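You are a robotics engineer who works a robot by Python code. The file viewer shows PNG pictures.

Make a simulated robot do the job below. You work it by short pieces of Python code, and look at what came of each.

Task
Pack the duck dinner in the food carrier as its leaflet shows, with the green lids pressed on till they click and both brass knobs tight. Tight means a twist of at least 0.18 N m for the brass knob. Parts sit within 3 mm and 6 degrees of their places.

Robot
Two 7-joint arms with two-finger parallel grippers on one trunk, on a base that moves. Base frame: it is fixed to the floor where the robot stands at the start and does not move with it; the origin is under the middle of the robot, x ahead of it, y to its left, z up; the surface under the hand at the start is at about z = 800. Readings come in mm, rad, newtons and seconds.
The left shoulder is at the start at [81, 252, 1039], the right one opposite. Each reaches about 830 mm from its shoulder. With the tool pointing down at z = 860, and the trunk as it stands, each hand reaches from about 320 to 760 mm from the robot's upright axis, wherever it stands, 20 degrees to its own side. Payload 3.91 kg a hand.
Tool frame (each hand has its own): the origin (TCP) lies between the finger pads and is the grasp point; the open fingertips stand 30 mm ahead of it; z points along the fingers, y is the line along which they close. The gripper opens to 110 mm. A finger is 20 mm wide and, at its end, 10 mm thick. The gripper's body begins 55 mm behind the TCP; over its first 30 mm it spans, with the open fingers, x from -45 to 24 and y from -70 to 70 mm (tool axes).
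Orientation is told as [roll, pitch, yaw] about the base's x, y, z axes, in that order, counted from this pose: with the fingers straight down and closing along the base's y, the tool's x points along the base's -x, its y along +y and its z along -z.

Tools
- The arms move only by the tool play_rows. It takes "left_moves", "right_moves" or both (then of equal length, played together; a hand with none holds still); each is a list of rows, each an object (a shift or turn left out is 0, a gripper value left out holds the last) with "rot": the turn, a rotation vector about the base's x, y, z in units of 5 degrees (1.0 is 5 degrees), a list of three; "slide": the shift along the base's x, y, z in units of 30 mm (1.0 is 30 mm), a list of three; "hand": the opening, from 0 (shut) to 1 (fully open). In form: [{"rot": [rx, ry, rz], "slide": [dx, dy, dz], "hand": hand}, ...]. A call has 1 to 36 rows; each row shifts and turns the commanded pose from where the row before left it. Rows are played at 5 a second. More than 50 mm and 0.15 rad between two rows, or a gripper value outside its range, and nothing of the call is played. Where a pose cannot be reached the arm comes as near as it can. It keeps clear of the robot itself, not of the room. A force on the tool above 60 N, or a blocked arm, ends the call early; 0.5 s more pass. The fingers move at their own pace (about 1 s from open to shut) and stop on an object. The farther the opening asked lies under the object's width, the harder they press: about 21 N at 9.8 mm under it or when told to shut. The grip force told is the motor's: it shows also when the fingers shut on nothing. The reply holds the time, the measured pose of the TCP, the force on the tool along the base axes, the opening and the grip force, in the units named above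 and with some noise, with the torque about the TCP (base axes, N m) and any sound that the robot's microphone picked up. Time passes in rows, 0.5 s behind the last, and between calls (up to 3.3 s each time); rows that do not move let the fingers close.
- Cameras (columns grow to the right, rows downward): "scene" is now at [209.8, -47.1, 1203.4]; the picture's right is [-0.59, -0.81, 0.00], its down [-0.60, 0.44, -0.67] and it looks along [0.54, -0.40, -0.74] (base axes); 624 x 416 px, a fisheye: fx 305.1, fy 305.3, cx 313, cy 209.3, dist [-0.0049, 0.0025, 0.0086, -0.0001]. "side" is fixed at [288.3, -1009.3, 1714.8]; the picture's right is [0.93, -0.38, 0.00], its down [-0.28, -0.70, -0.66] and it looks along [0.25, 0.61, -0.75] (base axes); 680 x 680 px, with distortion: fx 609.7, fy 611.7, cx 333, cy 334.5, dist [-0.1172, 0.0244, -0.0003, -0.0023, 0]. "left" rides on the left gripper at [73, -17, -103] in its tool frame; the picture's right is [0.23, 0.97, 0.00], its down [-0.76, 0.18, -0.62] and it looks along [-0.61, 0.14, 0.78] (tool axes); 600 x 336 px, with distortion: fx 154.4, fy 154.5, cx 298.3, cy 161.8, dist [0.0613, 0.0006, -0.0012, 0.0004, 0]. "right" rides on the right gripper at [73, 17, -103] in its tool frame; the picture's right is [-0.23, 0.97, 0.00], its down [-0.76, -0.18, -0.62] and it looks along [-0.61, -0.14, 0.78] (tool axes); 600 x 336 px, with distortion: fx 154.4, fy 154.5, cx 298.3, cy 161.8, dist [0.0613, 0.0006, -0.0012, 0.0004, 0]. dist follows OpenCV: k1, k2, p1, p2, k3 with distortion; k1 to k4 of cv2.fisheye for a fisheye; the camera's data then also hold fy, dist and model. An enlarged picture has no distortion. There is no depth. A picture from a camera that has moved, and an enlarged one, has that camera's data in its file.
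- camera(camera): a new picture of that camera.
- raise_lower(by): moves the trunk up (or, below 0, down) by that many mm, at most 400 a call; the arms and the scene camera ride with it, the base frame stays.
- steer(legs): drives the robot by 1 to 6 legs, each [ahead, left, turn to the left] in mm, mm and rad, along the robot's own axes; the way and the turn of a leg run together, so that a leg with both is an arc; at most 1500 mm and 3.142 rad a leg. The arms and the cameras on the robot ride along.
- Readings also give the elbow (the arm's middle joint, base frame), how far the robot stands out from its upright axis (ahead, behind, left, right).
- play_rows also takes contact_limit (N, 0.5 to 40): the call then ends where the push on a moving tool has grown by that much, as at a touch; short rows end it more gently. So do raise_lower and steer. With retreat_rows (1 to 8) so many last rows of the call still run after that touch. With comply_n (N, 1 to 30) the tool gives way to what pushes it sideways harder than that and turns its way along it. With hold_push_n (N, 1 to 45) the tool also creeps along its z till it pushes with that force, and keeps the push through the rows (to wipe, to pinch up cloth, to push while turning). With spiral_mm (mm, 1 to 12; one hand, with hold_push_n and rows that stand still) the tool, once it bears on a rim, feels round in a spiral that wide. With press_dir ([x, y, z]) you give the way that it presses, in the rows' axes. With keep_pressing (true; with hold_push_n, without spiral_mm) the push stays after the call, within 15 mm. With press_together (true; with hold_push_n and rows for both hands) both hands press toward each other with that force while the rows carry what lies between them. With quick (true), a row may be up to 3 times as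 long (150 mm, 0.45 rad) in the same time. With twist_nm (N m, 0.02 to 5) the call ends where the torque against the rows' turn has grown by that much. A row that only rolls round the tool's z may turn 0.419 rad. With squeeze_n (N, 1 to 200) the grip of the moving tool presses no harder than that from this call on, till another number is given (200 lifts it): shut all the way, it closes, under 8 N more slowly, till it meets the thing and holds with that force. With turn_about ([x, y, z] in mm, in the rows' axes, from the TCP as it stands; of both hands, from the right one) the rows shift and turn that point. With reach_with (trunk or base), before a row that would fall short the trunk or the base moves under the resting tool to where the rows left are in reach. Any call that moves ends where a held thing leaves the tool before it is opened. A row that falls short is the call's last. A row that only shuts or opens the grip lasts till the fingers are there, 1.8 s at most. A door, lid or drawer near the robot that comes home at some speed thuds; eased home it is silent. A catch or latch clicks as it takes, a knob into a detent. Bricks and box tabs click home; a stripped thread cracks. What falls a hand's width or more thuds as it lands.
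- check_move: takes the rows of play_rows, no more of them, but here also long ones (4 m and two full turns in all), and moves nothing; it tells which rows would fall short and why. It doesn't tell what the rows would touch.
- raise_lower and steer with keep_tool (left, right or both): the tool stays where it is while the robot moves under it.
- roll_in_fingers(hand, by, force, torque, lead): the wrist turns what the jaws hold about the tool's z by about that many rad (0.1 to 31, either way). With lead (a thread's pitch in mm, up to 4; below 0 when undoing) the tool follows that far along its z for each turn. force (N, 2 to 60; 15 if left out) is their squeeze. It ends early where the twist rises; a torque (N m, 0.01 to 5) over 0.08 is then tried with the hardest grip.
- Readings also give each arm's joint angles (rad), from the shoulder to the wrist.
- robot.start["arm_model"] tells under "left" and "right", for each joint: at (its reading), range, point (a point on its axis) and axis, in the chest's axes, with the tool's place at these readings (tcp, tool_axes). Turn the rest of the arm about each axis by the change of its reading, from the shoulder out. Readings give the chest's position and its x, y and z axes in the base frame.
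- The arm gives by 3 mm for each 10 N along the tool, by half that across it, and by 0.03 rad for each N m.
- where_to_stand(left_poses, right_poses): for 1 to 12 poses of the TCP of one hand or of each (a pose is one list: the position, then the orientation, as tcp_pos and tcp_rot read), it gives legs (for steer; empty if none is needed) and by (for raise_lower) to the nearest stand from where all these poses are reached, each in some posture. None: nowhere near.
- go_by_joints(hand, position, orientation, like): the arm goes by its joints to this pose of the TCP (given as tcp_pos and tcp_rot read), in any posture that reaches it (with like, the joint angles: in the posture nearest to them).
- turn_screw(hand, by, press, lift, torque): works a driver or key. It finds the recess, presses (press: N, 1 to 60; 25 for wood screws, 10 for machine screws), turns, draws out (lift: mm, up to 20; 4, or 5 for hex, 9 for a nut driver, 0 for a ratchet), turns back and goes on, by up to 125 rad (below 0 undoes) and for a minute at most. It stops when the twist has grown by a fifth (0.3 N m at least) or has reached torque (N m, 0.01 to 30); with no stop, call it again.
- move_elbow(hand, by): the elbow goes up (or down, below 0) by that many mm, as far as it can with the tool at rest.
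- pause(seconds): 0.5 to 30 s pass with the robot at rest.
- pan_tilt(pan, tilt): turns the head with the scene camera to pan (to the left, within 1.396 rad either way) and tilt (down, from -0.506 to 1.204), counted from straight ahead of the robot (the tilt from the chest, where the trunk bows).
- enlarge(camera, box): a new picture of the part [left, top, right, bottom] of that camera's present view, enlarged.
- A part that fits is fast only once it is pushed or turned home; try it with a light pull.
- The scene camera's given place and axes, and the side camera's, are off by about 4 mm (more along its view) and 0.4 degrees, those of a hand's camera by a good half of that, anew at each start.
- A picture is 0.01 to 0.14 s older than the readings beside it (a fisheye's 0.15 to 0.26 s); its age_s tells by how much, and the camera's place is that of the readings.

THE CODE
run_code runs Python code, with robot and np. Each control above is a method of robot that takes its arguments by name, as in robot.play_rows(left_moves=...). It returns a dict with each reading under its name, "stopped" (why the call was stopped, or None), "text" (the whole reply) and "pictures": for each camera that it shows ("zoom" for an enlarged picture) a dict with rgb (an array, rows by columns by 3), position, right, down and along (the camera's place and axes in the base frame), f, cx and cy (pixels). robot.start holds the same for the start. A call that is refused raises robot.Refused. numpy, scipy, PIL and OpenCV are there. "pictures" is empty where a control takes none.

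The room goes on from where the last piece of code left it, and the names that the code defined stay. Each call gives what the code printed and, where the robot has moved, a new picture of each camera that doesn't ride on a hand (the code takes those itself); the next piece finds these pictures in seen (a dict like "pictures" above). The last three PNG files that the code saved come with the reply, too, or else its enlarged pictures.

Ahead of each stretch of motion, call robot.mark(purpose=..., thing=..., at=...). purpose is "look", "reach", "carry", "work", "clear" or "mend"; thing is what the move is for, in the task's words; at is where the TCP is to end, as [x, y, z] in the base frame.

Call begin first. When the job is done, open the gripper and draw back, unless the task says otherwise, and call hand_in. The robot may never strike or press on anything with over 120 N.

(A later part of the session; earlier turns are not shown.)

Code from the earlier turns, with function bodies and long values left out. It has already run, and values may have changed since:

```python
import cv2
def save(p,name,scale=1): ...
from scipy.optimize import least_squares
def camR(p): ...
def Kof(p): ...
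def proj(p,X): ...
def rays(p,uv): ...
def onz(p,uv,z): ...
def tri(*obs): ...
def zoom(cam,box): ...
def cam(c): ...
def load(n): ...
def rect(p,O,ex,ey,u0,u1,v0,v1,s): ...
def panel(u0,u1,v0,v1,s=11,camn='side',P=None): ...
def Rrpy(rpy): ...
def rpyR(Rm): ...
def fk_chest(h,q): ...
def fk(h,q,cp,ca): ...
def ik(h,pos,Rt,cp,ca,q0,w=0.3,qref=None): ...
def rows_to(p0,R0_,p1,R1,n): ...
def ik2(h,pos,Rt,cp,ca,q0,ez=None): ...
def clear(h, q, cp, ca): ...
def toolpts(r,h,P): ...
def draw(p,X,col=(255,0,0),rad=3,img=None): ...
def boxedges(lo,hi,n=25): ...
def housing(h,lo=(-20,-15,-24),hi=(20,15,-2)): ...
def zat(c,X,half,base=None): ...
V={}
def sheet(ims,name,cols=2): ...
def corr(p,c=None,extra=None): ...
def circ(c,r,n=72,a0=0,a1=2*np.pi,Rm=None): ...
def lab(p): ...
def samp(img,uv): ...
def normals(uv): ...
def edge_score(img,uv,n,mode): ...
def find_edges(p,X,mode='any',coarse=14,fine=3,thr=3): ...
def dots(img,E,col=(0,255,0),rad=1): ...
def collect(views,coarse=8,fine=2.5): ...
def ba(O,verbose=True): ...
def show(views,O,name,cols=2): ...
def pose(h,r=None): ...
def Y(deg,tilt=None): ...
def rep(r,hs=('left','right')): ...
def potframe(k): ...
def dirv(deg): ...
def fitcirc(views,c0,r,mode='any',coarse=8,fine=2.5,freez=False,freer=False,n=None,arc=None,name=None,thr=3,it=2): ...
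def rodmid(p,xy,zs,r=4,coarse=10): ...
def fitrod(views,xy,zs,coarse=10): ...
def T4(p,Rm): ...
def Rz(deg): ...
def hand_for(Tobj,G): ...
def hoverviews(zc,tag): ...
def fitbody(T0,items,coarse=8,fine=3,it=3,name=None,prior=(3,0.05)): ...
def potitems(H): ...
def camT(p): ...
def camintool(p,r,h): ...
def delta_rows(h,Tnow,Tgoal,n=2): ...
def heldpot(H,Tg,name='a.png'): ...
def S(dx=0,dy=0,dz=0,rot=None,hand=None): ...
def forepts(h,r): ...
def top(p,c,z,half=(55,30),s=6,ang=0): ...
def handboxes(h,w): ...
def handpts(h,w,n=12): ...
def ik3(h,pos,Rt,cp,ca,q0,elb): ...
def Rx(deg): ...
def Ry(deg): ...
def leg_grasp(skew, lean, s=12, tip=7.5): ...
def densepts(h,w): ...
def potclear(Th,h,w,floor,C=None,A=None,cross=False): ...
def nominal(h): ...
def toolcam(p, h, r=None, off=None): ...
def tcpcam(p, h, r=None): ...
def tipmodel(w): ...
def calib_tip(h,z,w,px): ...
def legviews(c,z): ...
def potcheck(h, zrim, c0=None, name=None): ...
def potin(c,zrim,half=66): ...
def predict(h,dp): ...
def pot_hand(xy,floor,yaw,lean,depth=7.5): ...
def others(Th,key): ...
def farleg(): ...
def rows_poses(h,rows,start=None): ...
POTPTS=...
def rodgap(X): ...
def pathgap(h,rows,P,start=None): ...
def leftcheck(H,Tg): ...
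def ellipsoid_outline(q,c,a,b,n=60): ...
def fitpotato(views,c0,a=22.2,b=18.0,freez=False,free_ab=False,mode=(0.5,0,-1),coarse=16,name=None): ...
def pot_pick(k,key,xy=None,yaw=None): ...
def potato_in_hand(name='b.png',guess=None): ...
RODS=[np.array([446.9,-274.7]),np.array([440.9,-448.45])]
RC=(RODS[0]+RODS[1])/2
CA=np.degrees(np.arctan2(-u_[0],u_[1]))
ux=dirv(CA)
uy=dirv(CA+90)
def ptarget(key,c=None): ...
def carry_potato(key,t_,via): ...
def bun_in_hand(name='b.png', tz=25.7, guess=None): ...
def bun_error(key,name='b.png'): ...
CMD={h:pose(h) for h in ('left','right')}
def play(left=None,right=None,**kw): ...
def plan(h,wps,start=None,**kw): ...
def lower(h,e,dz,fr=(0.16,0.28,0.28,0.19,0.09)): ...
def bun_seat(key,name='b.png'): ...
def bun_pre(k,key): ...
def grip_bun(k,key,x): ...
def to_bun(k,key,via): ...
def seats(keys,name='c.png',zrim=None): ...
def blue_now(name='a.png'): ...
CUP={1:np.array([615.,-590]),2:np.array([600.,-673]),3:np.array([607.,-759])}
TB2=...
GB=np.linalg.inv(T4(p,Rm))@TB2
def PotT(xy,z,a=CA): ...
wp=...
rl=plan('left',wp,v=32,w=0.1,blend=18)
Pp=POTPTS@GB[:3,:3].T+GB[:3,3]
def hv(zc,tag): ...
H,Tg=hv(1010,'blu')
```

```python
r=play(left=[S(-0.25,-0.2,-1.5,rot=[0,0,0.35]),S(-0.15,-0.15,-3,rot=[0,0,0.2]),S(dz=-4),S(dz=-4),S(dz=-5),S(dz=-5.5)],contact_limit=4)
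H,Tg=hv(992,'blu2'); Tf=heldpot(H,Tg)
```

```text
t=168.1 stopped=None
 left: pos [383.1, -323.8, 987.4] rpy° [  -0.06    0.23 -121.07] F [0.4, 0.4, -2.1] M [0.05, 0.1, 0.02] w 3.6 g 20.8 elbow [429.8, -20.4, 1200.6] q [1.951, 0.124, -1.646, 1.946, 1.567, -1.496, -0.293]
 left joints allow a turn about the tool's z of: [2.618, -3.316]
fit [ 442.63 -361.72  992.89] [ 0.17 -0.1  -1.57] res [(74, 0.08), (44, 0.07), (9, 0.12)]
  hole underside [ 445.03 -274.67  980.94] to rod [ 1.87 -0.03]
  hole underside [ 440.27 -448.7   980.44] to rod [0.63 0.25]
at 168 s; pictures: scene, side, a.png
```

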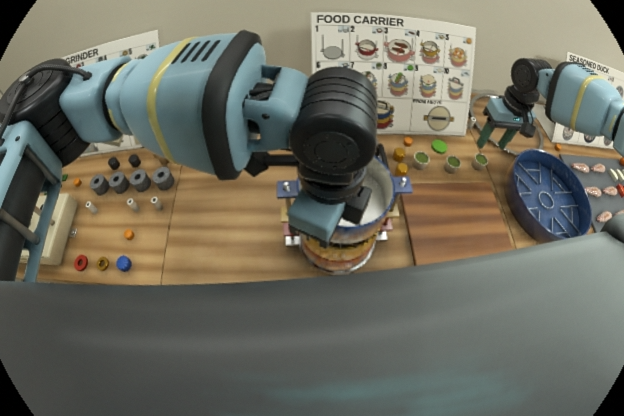

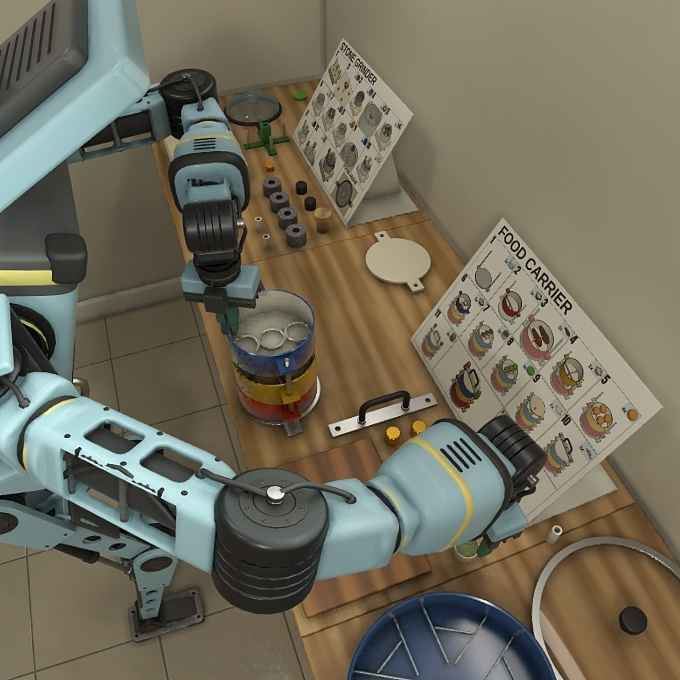

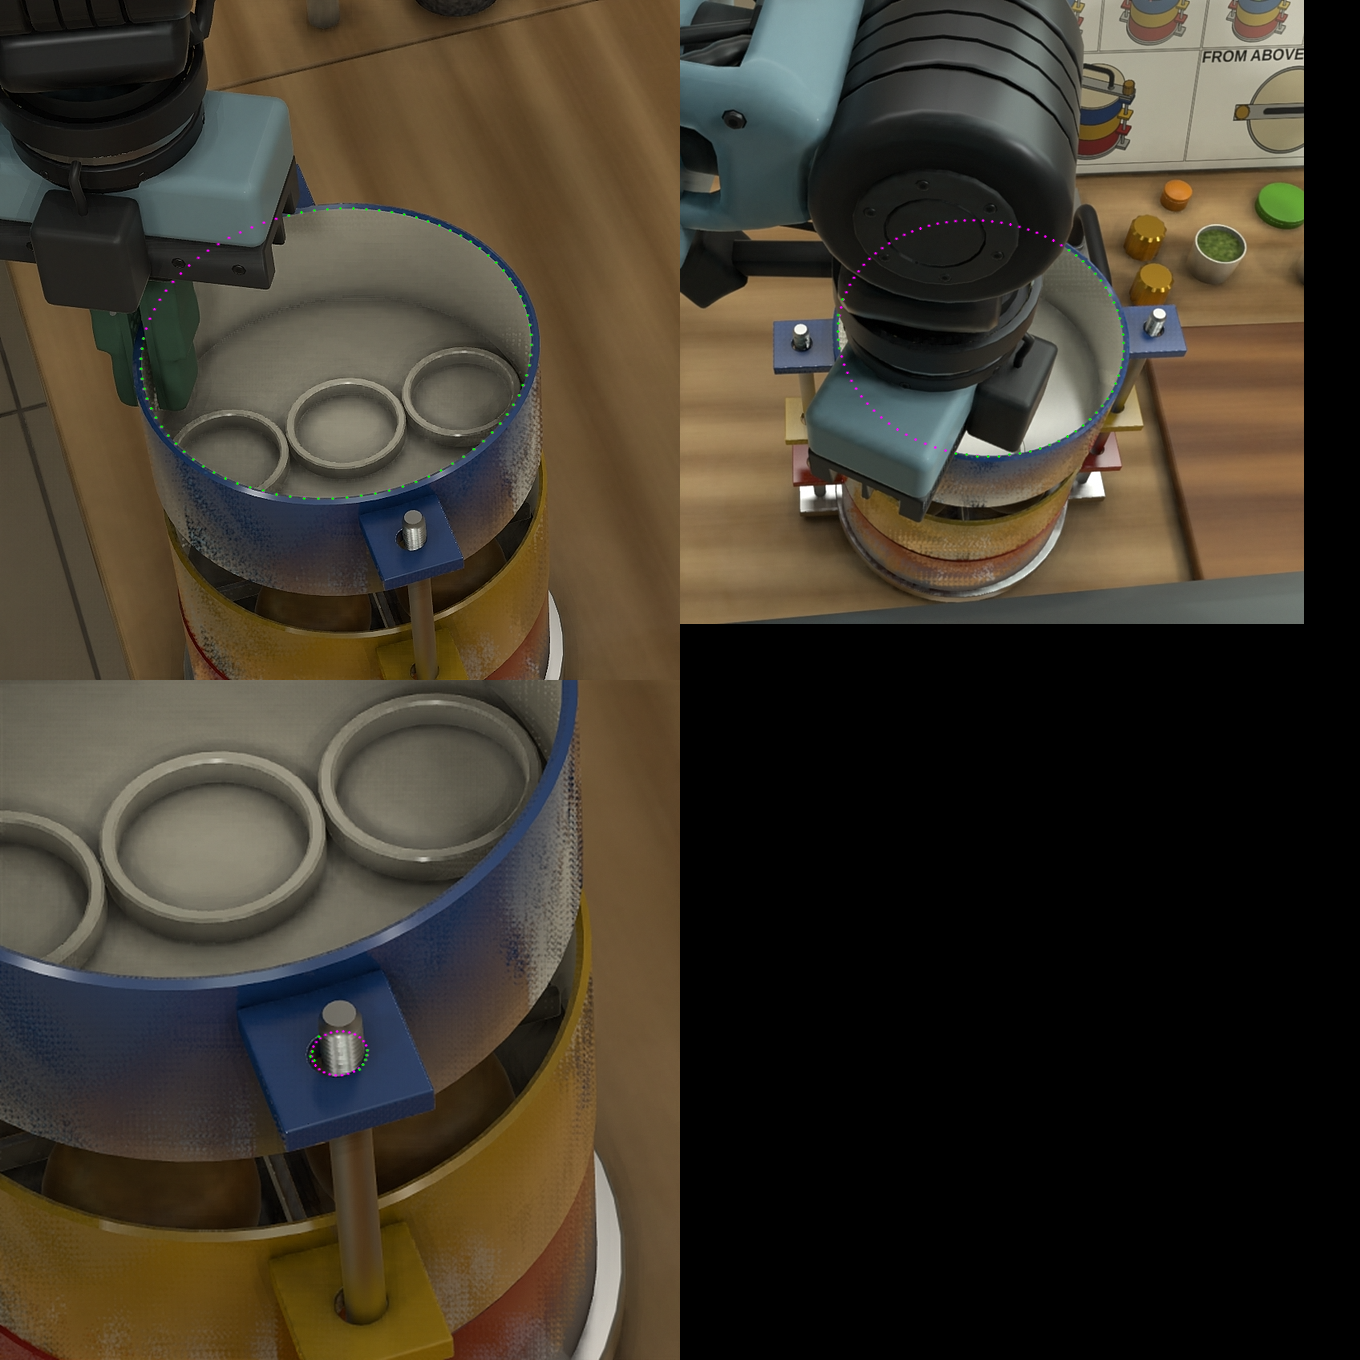

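```python
r=play(left=[S(0.8,0.1,-4),S(0.5,0.1,-5),S(dz=-5),S(dz=-5),S(dz=-4),S(dz=-2.5),S(dz=-2),S(dz=-1.5)],contact_limit=5)
H,Tg=hv(966,'blu3'); Tf=fitbody(Tg,[(H['d'],[0,0,0],69.1,'chroma_out'),(H['s'],[0,0,0],69.1,'chroma_out')],name='a.png',prior=(3,0.02))
```

```text
t=170.3 stopped=stopped in row 8 (left hand): the force on the tool changed by as much as was asked; the commanded pose now lies on the row's line, as far along as the tool got
 left: pos [384.4, -324.8, 962.2] rpy° [  -0.06    0.11 -121.07] F [0.5, 0.3, -1.5] M [0.05, 0.17, 0.03] w 3.6 g 20.9 elbow [433.2, -22.6, 1190.8] q [1.92, 0.117, -1.696, 1.936, 1.518, -1.457, -0.293]
 left joints allow a turn about the tool's z of: [2.618, -3.316]
 stopped in row 8 (left hand): the force on the tool changed by as much as was asked; the commanded pose now lies on the row's line, as far along as the tool got
fit [ 443.   -361.96  967.08] [ 0.11 -0.16 -1.65] res [(71, 0.05), (44, 0.09)]
at 170 s; pictures: scene, side, a.png
```

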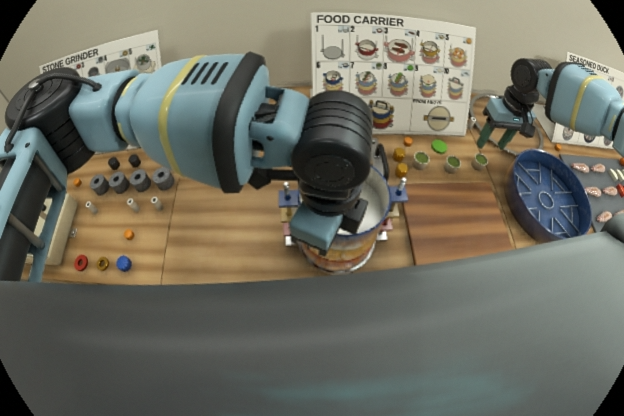

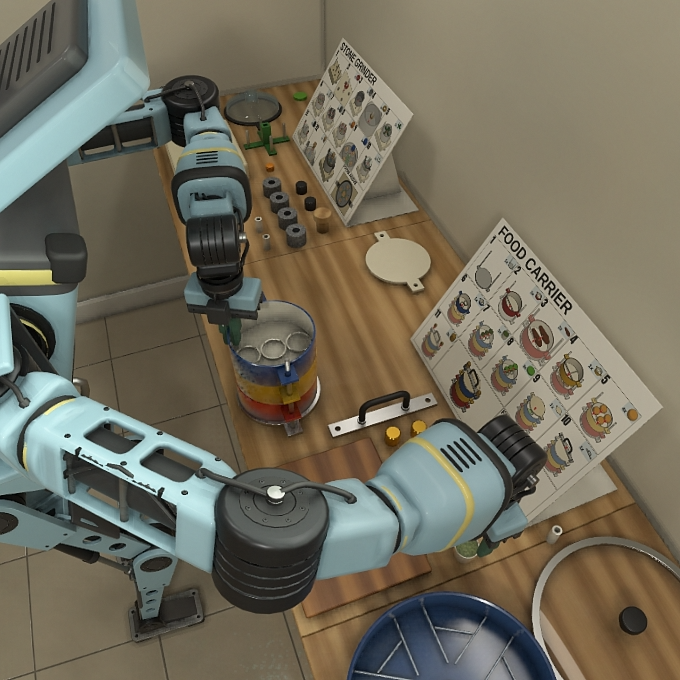

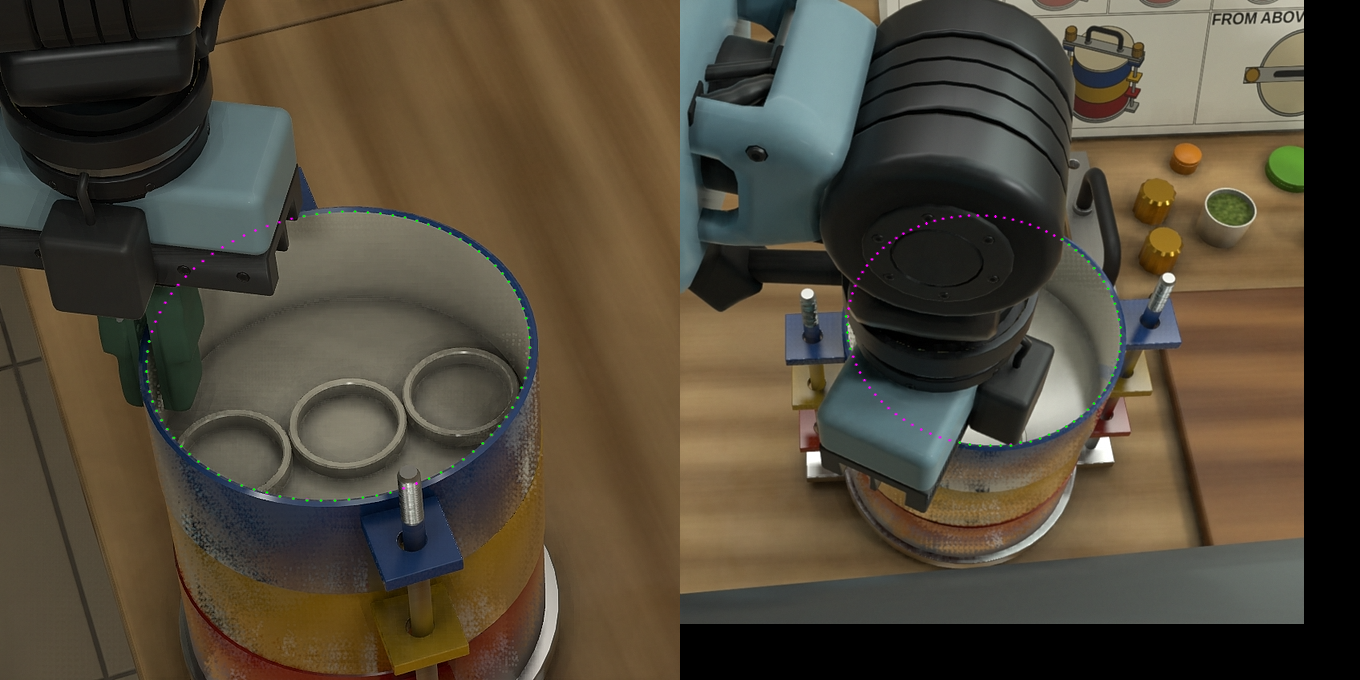

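```python
robot.mark(purpose='clear',thing='blue pot',at=[480,-130,1000])
r=play(left=[S(0.6,0.2,-0.5),S(hand=0.25),S()])
p,Rm=CMD['left']
rl=plan('left',[(p+[0,0,92],Rm),([420,-200,1058],Y(-105)),([480,-110,1020],Y(-90))],v=38,blend=20)
print(len(rl),robot.check_move(left_moves=rl)['text'],pathgap('left',rl,np.vstack(list(densepts('left',28).values())),CMD['left']))
r=play(left=rl)
Sx=cam('scene'); Dx=cam('side'); c=[443.5,-362,966.7]
vs=[zat('scene',c,95,Sx),zat('side',c,75,Dx)]
pb=fitcirc(vs,c,69.1,'chroma_out',freez=True,name='a.png'); print(pb,fitcirc.med)
```

```text
t=171.2 stopped=None
 left: pos [385.4, -324.2, 961.3] rpy° [  -0.06    0.11 -121.07] F [-0.1, 0.0, -1.6] M [0.03, 0.0, 0.03] w 27.2 g 0.1 elbow [432.0, -22.4, 1189.0] q [1.918, 0.12, -1.696, 1.932, 1.518, -1.456, -0.298]
 left_mean force: [-0.03, -0.04, 0.18]
 right_mean force: [-0.22, 0.39, 0.04]
 left joints allow a turn about the tool's z of: [2.618, -3.316]
11 every row is in reach [ 53.  60.  60.  47.  32.  33.  42.  67.  94. 123. 142.]
t=173.8 stopped=None
 left: pos [483.8, -110.6, 1020.5] rpy° [ -0.06  -0.52 -89.9 ] F [0.6, -0.4, 0.0] M [-0.02, 0.01, 0.02] w 27.2 g 0.0 elbow [356.5, 173.5, 1209.8] q [1.974, 0.754, -1.593, 2.009, 1.616, -1.559, -0.318]
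 left joints allow a turn about the tool's z of: [2.618, -3.316]
[ 443.46 -362.22  967.08   69.1 ] 0.0564336310021929
at 174 s; pictures: scene, side, a.png
```

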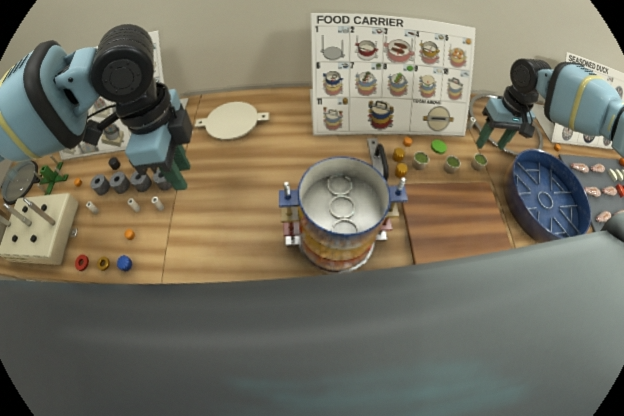

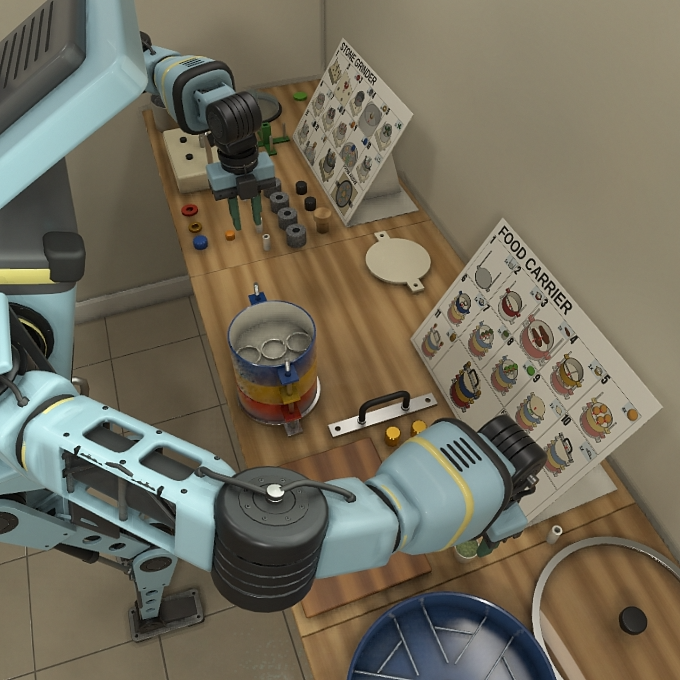

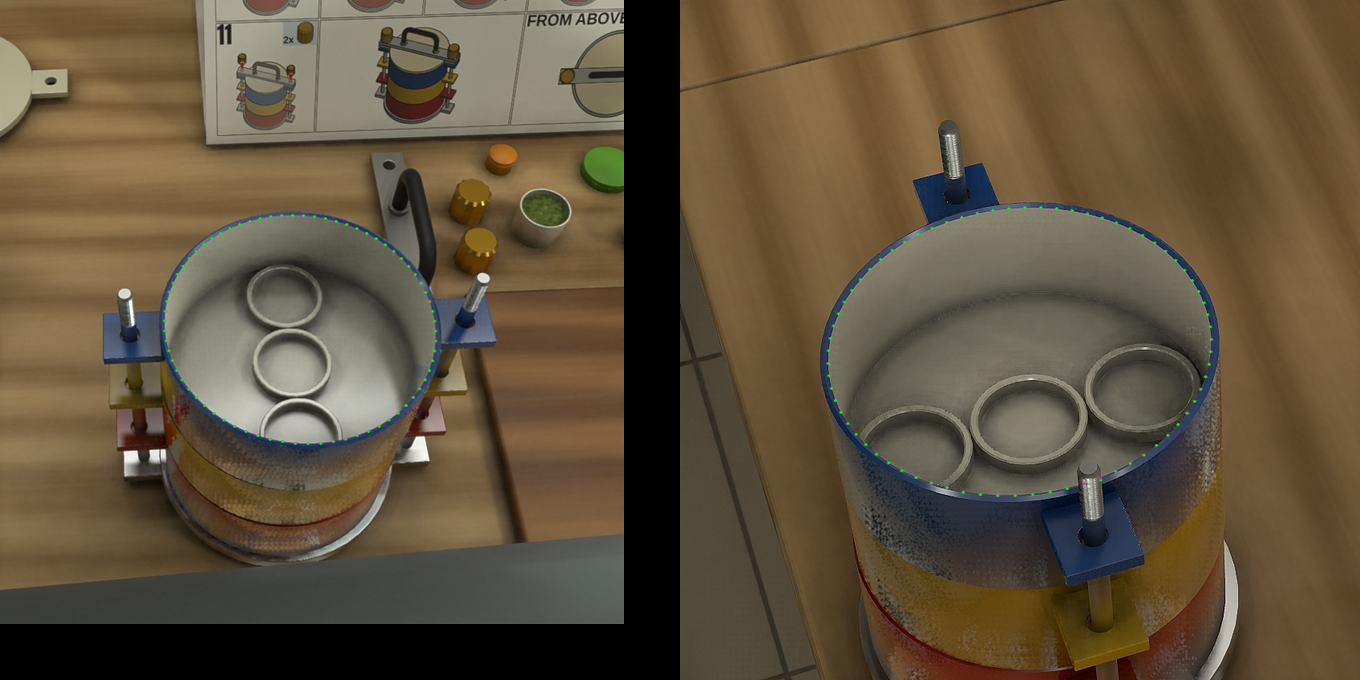

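```python
CC=pb[:2].copy(); BR=967.0; FLB=BR-49.3
RING={}
for k,s_ in (('F',1),('M',0),('N',-1)):
    c=np.r_[CC+44.3*s_*ux,FLB+6]
    vs=[zat('scene',c,32,Sx),zat('side',c,40,Dx)]; V['ring'+k]=vs
sheet([v['rgb'] for k in 'FM' for v in V['ring'+k]],'a.png')
Lc=cam('left'); Rc=cam('right')
save(Lc,'b.png',2); save(Rc,'c.png',2)
```

```text
at 174 s; pictures: a.png, b.png, c.png
```

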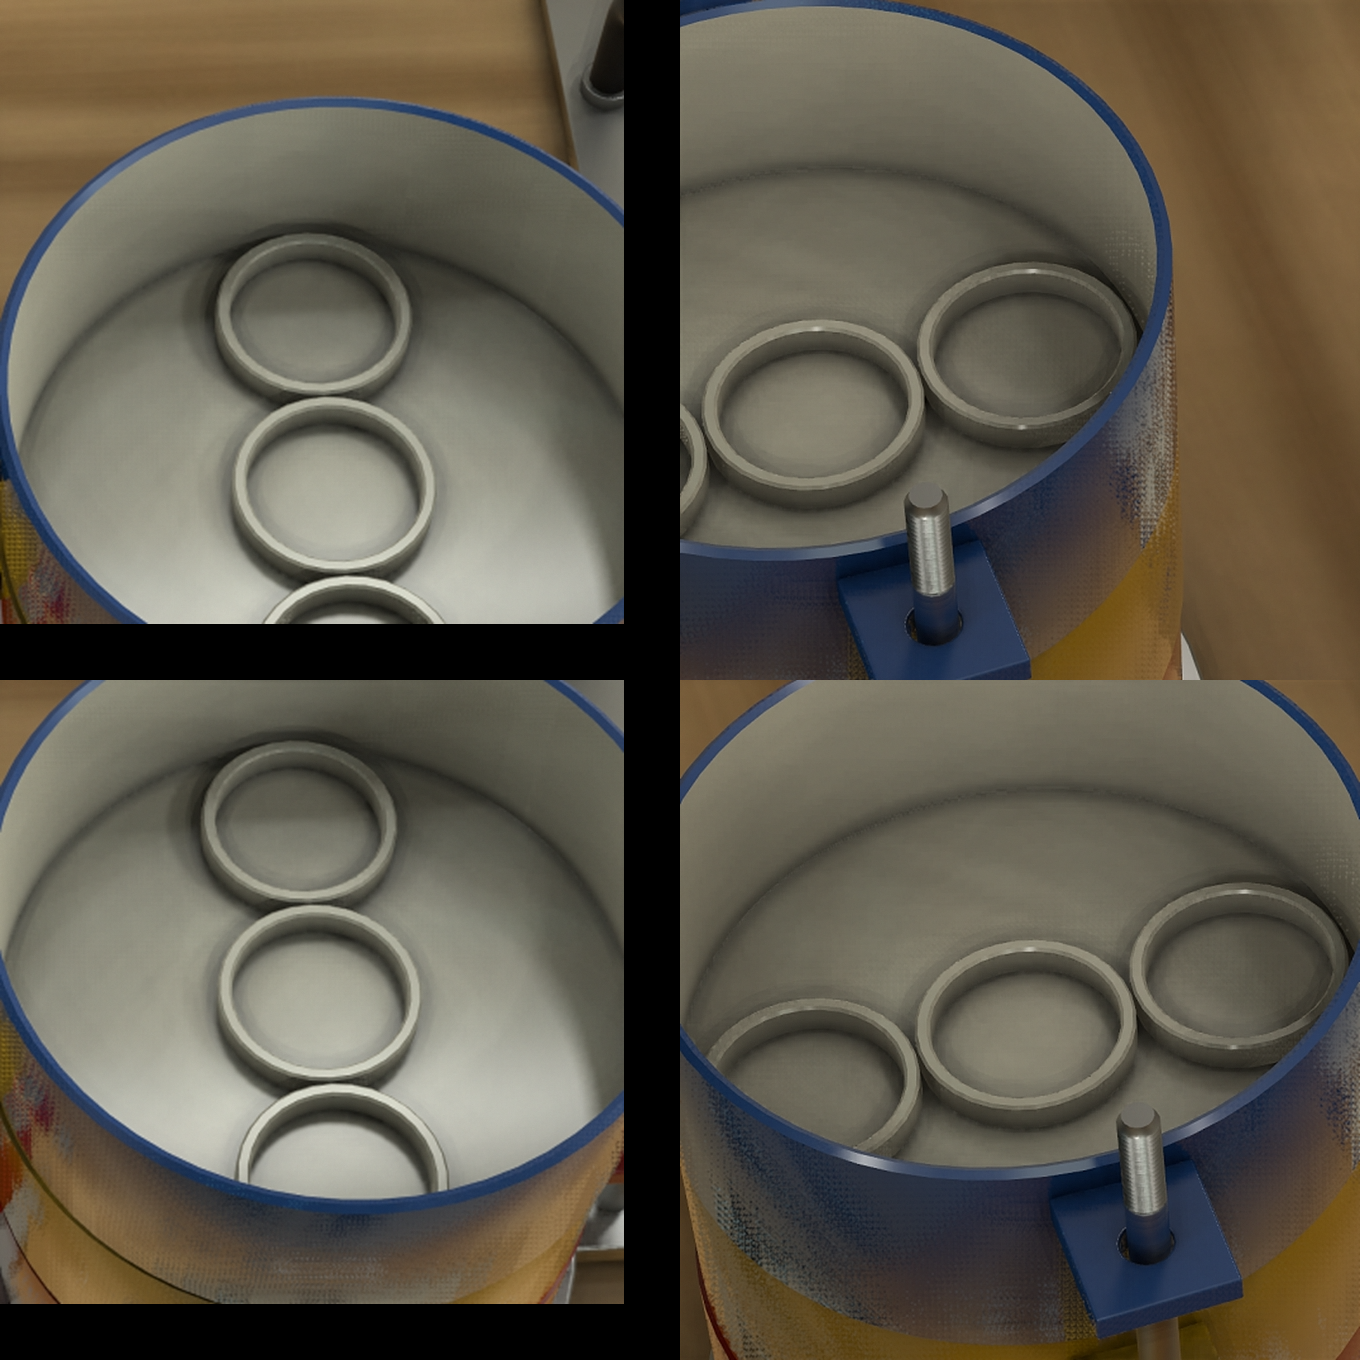

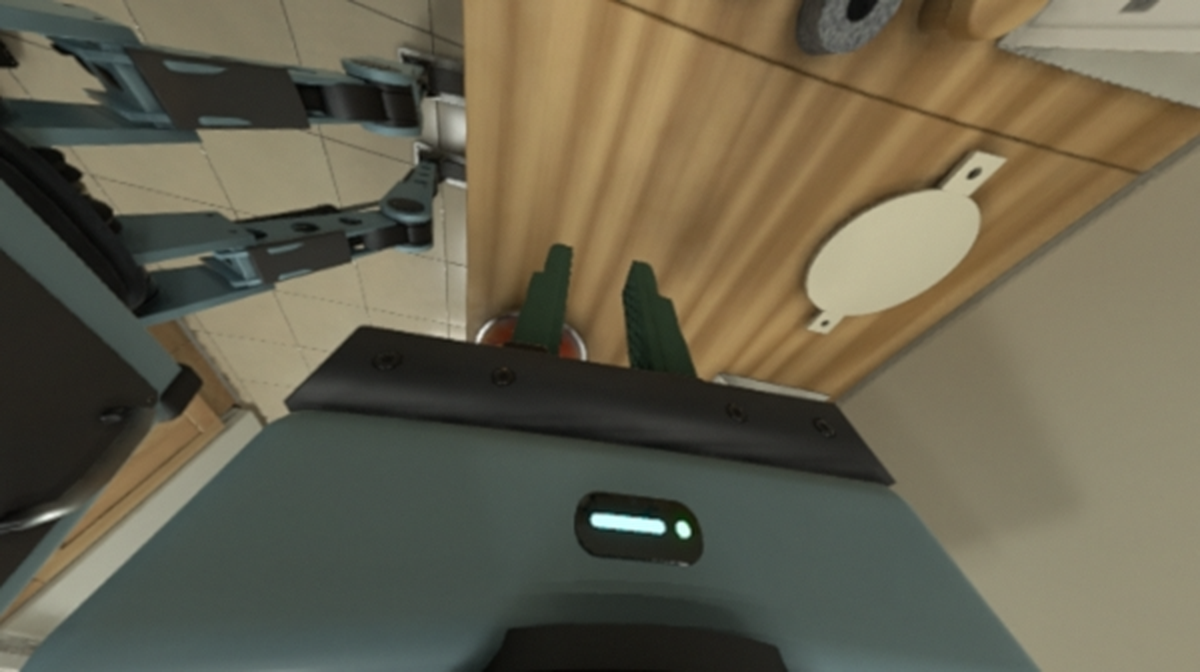

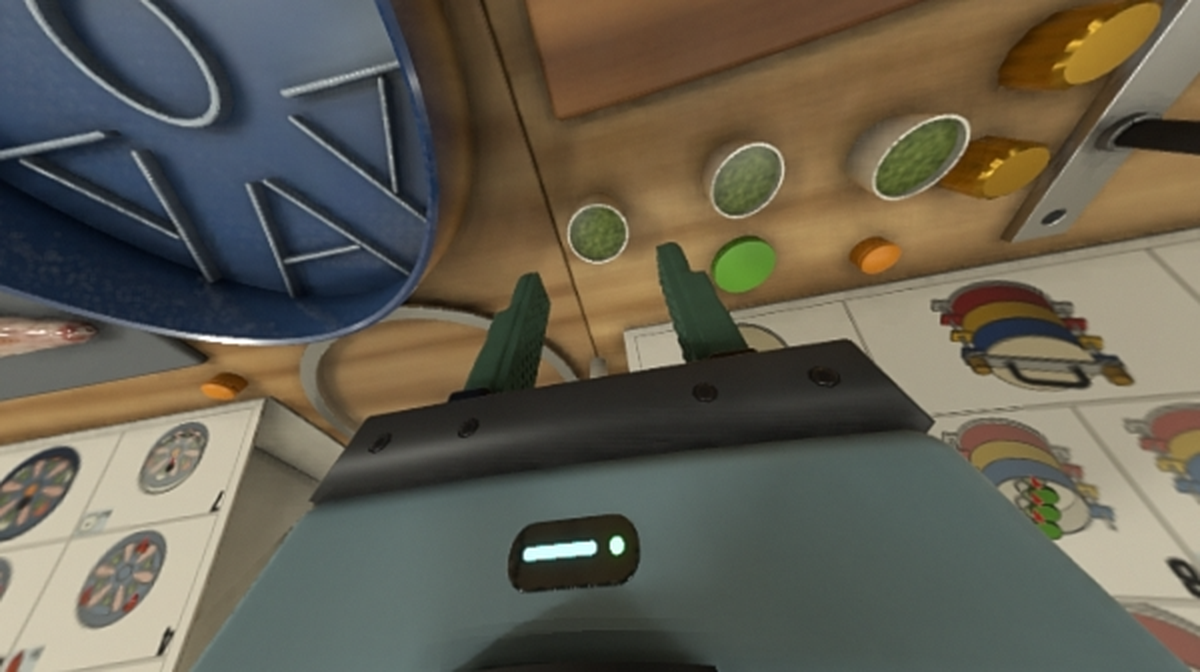

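```python
def fitring(views,c0,ri=19.3,ro=22.0,free=True,name=None,coarse=10):
    x=np.r_[c0,ri,ro]
    for it in range(3):
        obs=[]
        for p in views:
            q=corr(p); img=lab(p)
            if it==0 and coarse:
                g=np.arange(-coarse,coarse+1,1.); G=np.stack(np.meshgrid(g,g),-1).reshape(-1,2); sc=0
                for r_,m in ((x[3],'dark_in'),(x[4],'bright_in')):
                    uv=proj(q,circ(x[:3],r_,72)); n=normals(uv); sc=sc+np.sqrt(np.clip(edge_score(img,uv[None]+G[:,None],n[None],m),0,25)).mean(1)
                sh=G[np.argmax(sc)]; cc=onz(q,proj(q,x[None,:3])+sh,x[2]); cc=np.ravel(cc)
            else: cc=x[:3]
            for j,m in ((3,'dark_in'),(4,'bright_in')):
                E=find_edges(p,circ(cc,x[j],72),m,0,3 if it<2 else 2,2)
                if len(E)>2: obs.append((p,E,q['position'],rays(q,E),j))
        def res(y):
            w=0.02 if free else 30
            return np.r_[np.concatenate([np.linalg.norm((o+d_*((y[2]-o[2])/d_[:,2])[:,None])[:,:2]-y[:2],axis=1)-y[j] for p,E,o,d_,j in obs]),w*(y[2]-c0[2]),w*(y[3]-ri),w*(y[4]-ro)]
        s=least_squares(res,x,loss='cauchy',f_scale=0.25); x=s.x
    fitring.med=round(float(np.median(np.abs(s.fun[:-3]))),2)
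    if name:
        ims={}
        for p,E,o,d_,j in obs:
            im=ims.setdefault(id(p),p['rgb'].copy()); draw(corr(p),circ(x[:3],x[j],72),(255,0,255),0.7,im); dots(im,E,(0,255,0),0.8)
        sheet(list(ims.values()),name)
    return x
for k,s_ in (('M',0),('F',1),('N',-1)):
    c=np.r_[CC+44.6*s_*ux,FLB+7]
    RING[k]=fitring(V['ring'+k],c,name='a.png' if k=='M' else None,coarse=14); print(k,RING[k],fitring.med,(RING[k][:2]-CC)@ux,(RING[k][:2]-CC)@uy)
CUPF={}
for k in (1,2,3):
    c=np.r_[CUP[k],830]; vs=[zat('scene',c,35,Sx),tcpcam(zat('right',c,35,Rc),'right')]
    if k<0: vs.append(zat('side',c,40,Dx))
    V['cup%d'%k]=vs
sheet([v['rgb'] for k in (1,2,3) for v in V['cup%d'%k]],'b.png')
```

```text
M [ 443.47 -362.26  925.36   18.99   21.88] 0.07 0.011572031202239928 -0.03631604388842887
F [ 488.07 -363.99  925.27   18.98   21.94] 0.06 44.63769953096021 -0.2297319143435835
N [ 399.18 -360.35  925.06   18.97   21.85] 0.11 -44.31755095213875 0.34017798809735306
at 174 s; pictures: a.png, b.png
```

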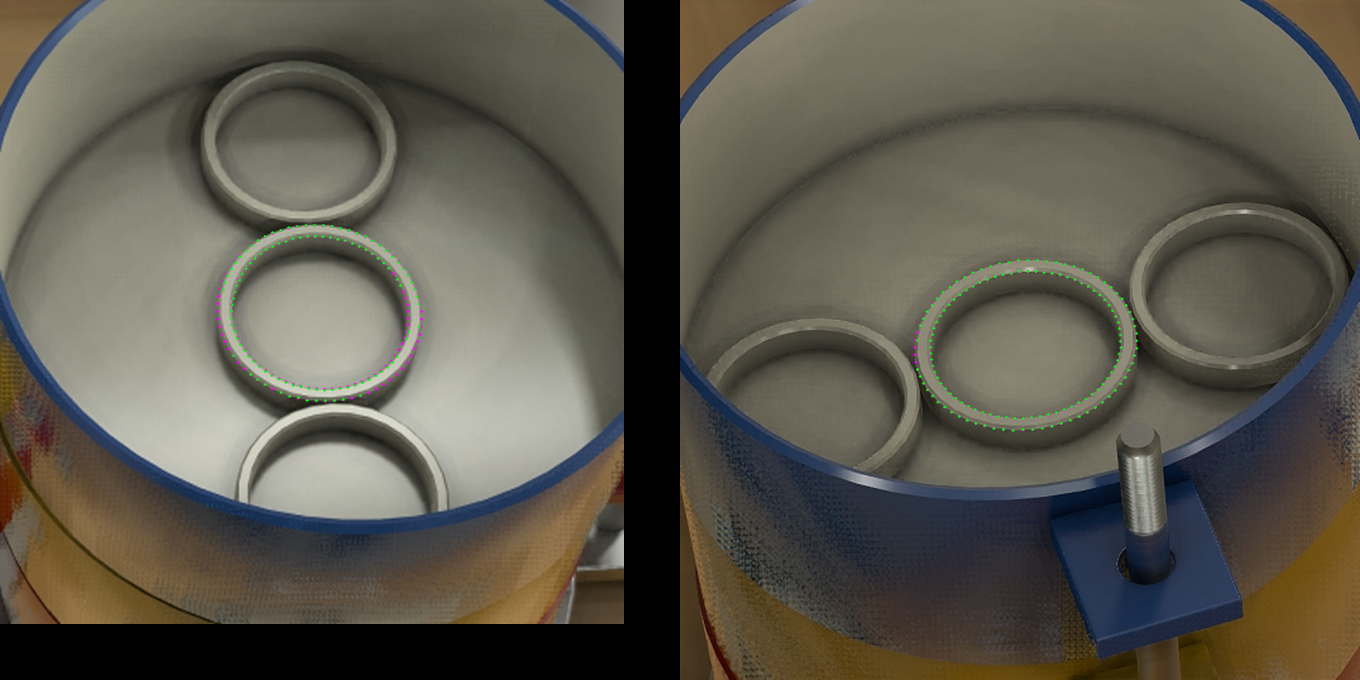

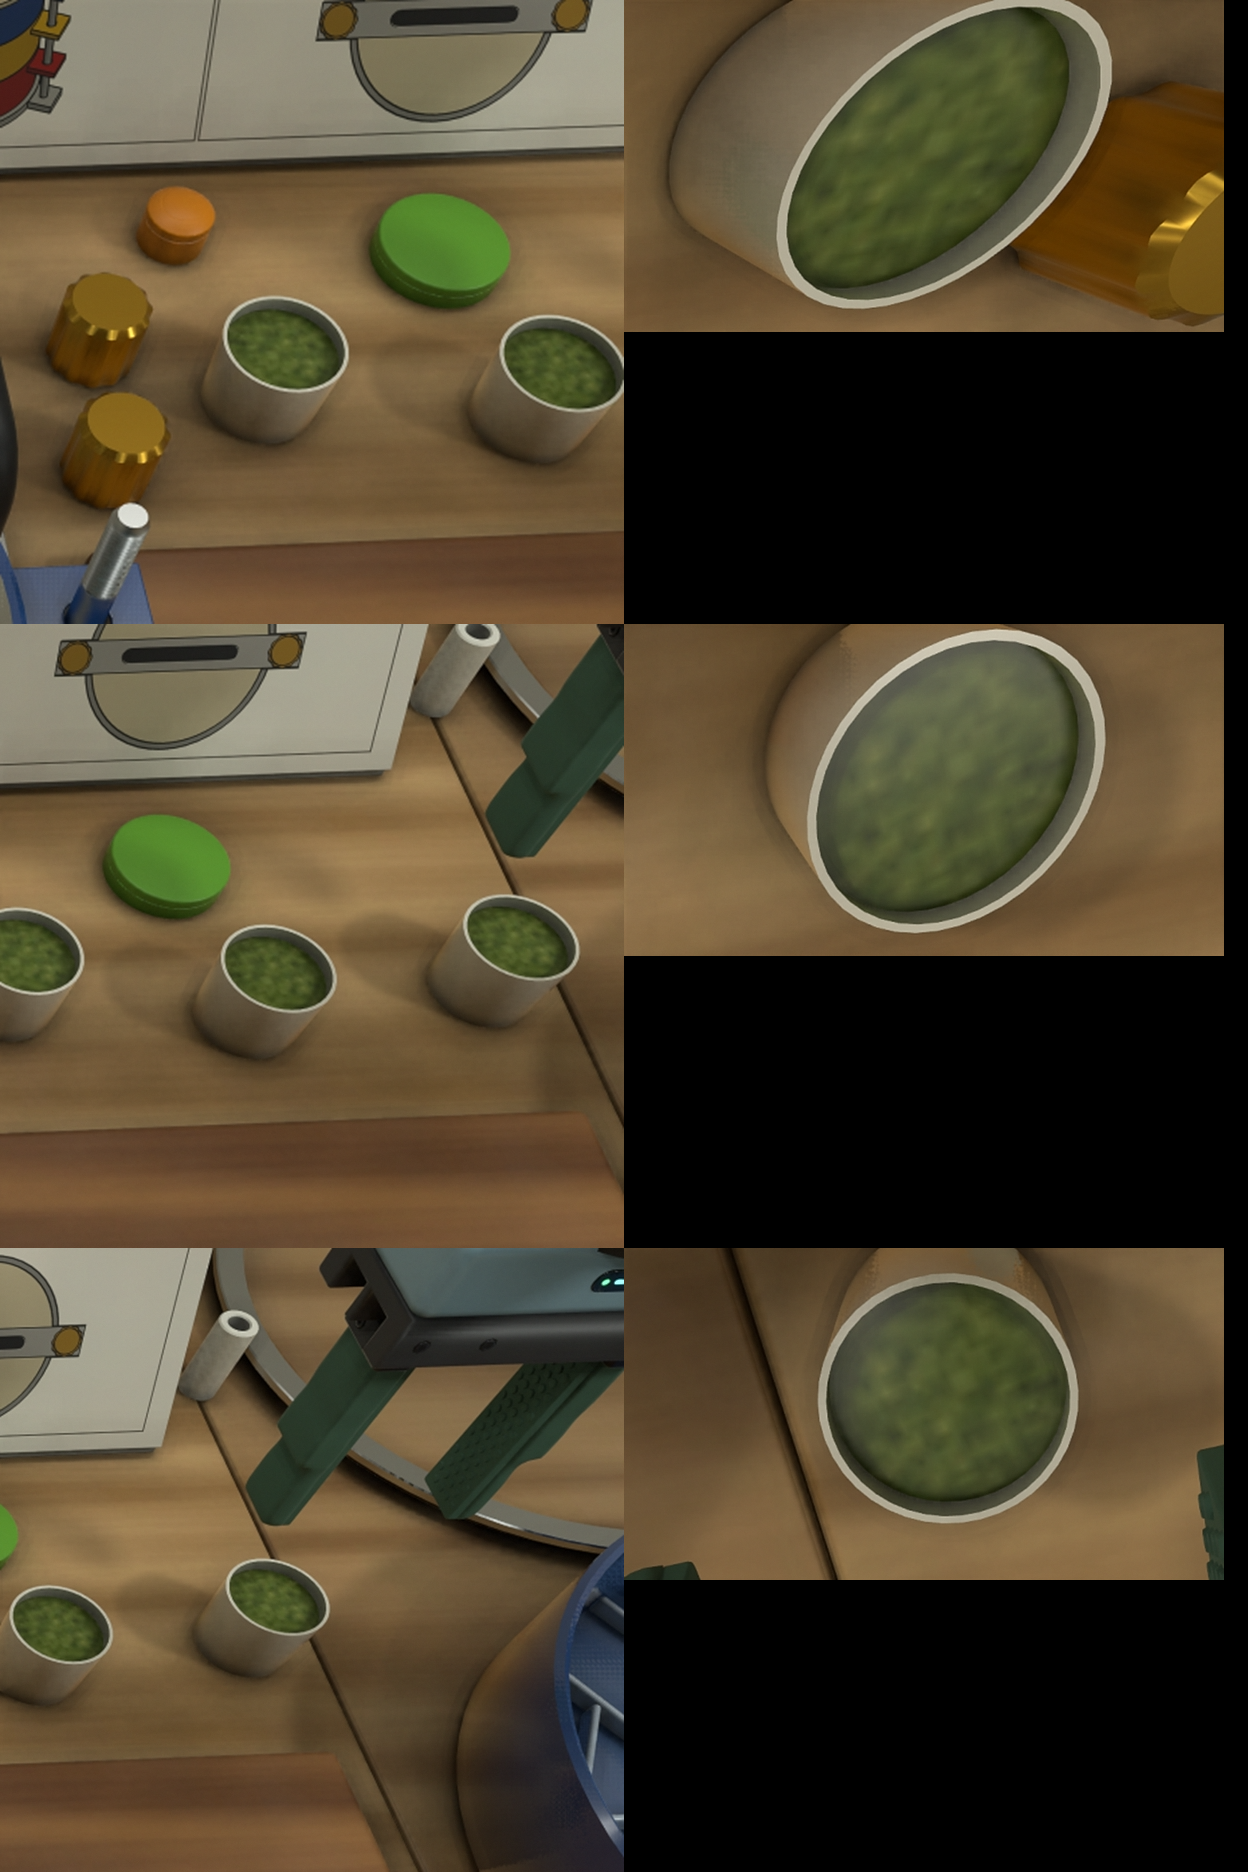

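```python
for k in (1,2,3):
    x=fitring(V['cup%d'%k],np.r_[CUP[k],830],ri=16.8,ro=18.0,coarse=24,name='a.png' if k==3 else None); CUPF[k]=x; print(k,x,fitring.med)
    for v in V['cup%d'%k]:
        y=fitring([v],x[:3],ri=x[3],ro=x[4],coarse=8,free=False); print('   single',y[:2],fitring.med)
ims=[]
for k in (2,3):
    for v in V['cup%d'%k]:
        im=v['rgb'].copy(); q=corr(v); draw(q,circ(CUPF[k][:3],CUPF[k][4],72),(255,0,255),0.7,im); draw(q,circ([*CUPF[k][:2],798.7],CUPF[k][4],72),(0,255,255),0.7,im); ims.append(im)
sheet(ims,'b.png')
```

```text
1 [ 616.17 -587.9   828.26   17.65   18.94] 0.07
   single [ 616.08 -587.92] 0.04
   single [ 616.28 -587.88] 0.02
2 [ 601.1  -670.22  828.63   17.66   19.02] 0.13
   single [ 600.96 -670.25] 0.05
   single [ 601.49 -670.1 ] 0.03
3 [ 606.63 -756.76  829.41   17.6    19.04] 0.07
   single [ 606.58 -756.77] 0.06
   single [ 607.08 -756.59] 0.02
at 174 s; pictures: a.png, b.png
```

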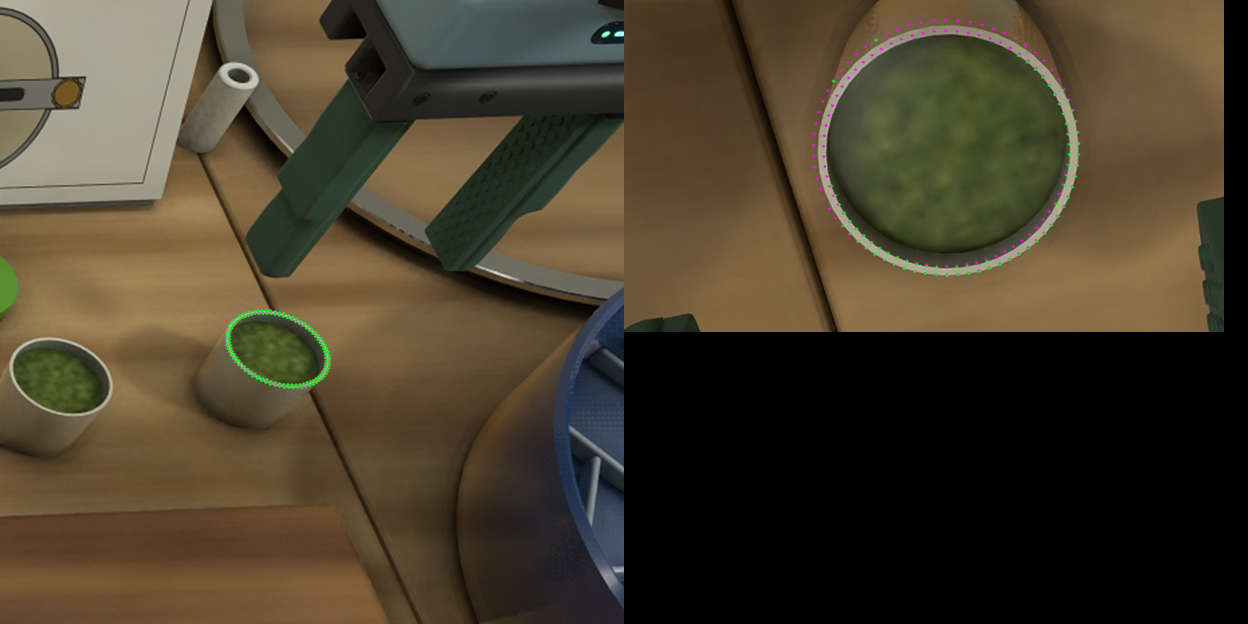

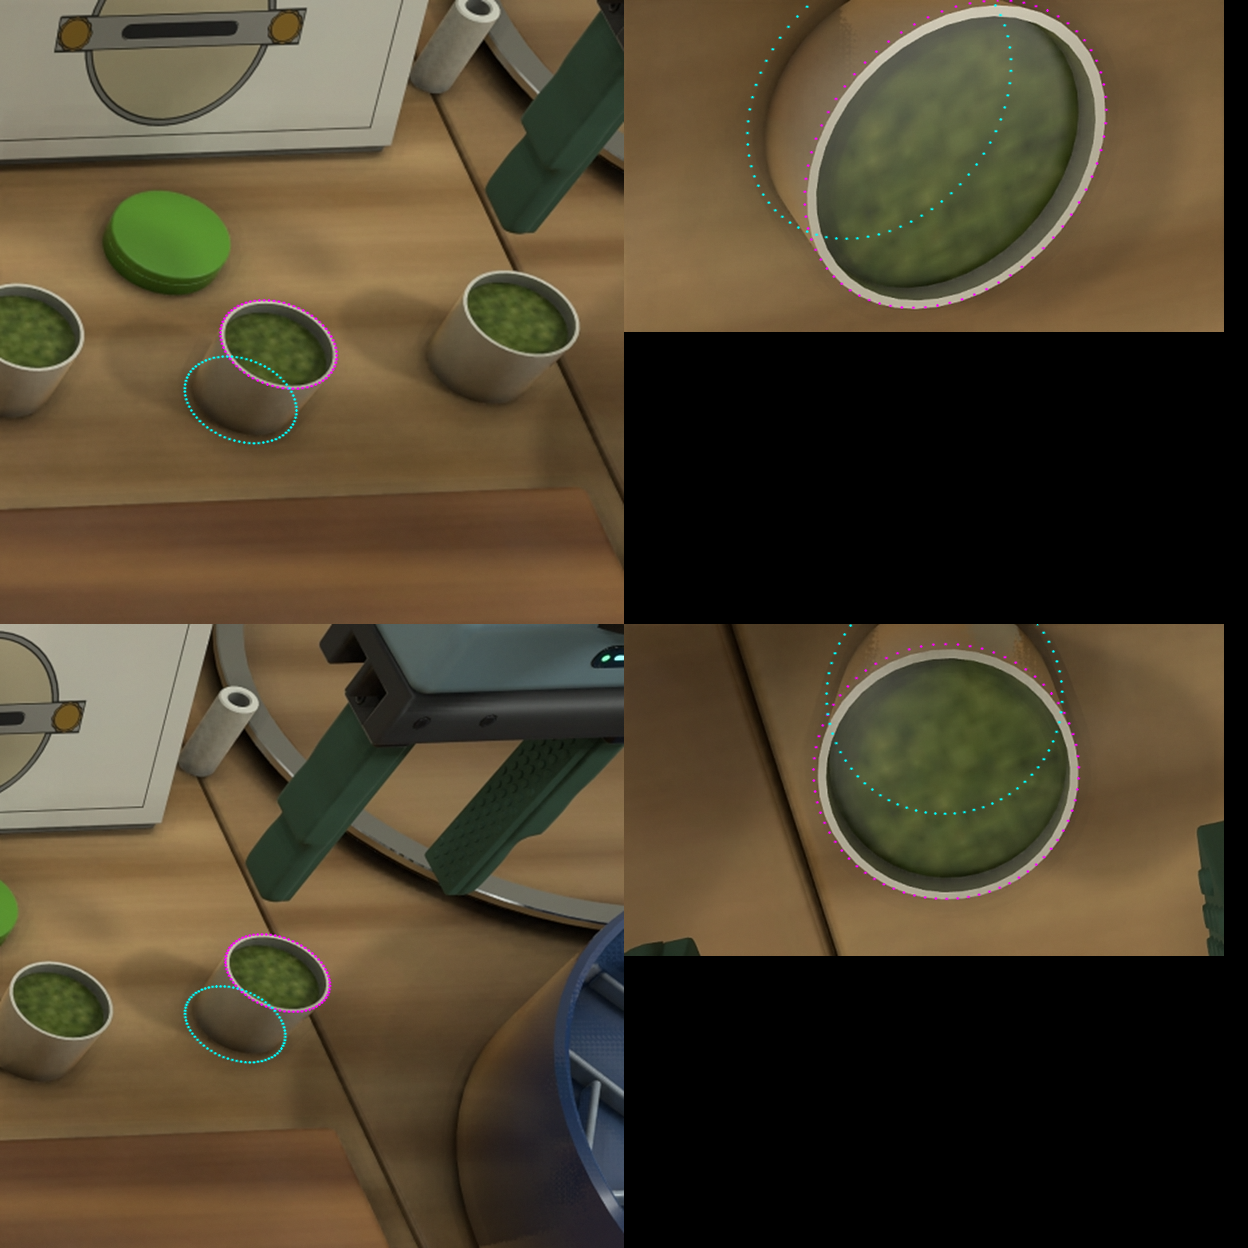

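```python
def ring1(v,c,ri,ro,coarse=16,name=None):
    # one view, height fixed, radii free
    x=np.r_[c,ri,ro]; q=corr(v); img=lab(v)
    g=np.arange(-coarse,coarse+1,1.); G=np.stack(np.meshgrid(g,g),-1).reshape(-1,2); best=None
    for f in (0.94,0.96,0.98,1,1.02,1.04):
        sc=0
        for r_,m in ((ri*f,'dark_in'),(ro*f,'bright_in')):
            uv=proj(q,circ(c,r_,72)); n=normals(uv); sc=sc+np.sqrt(np.clip(edge_score(img,uv[None]+G[:,None],n[None],m),0,25)).mean(1)
        if best is None or sc.max()>best[0]: best=(sc.max(),G[np.argmax(sc)],f)
    x=np.r_[np.ravel(onz(q,proj(q,np.array([c]))+best[1],c[2]))[:2],ri*best[2],ro*best[2]]
    for it in range(3):
        Es=[find_edges(v,circ([*x[:2],c[2]],x[j],72),m,0,3,2) for j,m in ((2,'dark_in'),(3,'bright_in'))]
        P=[onz(q,E,c[2])[:,:2] for E in Es]
        s=least_squares(lambda y:np.r_[np.linalg.norm(P[0]-y[:2],axis=1)-y[2],np.linalg.norm(P[1]-y[:2],axis=1)-y[3]],x,loss='cauchy',f_scale=0.25); x=s.x
    ring1.med=round(float(np.median(np.abs(s.fun))),2); ring1.n=len(s.fun); ring1.E=np.vstack(Es); return x
for k in (1,2,3):
    for v in V['cup%d'%k]:
        y=ring1(v,np.r_[CUPF[k][:2],829.],17.1,18.4); print(k,y,ring1.med,ring1.n,corr(v)['position'])
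```

```text
1 [ 615.49 -587.5    17.63   18.95] 0.04 144 [ 196.07 -287.02 1356.26]
1 [ 615.94 -588.48   17.57   18.79] 0.02 137 [ 531.77 -738.1  1012.8 ]
2 [ 600.67 -669.98   17.65   19.01] 0.05 144 [ 196.07 -287.02 1356.26]
2 [ 601.35 -670.24   17.57   18.78] 0.02 144 [ 531.77 -738.1  1012.8 ]
3 [ 606.9  -757.14   17.61   19.05] 0.06 144 [ 196.07 -287.02 1356.26]
3 [ 607.24 -756.63   17.54   18.76] 0.02 144 [ 531.77 -738.1  1012.8 ]
at 174 s; pictures: none, as the robot has not moved
```

```python
ims=[]
for k,zb in ((1,799),(2,799)):
    c=np.r_[CUPF[k][:2],812]; v=tcpcam(zat('right',c,42,Rc),'right'); q=corr(v); y=ring1(V['cup%d'%k][1],np.r_[CUPF[k][:2],829.],17.55,18.78)
    im=v['rgb'].copy(); draw(q,circ([*y[:2],829],18.78,72),(255,0,255),0.7,im)
    for r_,col in ((16.5,(0,255,255)),(17.5,(255,255,0))): draw(q,circ([*y[:2],zb],r_,72),col,0.6,im)
    ims.append(cv2.resize(im,None,fx=2,fy=2,interpolation=cv2.INTER_CUBIC))
save(np.vstack(ims),'a.png')
```

```text
at 174 s; pictures: a.png
```

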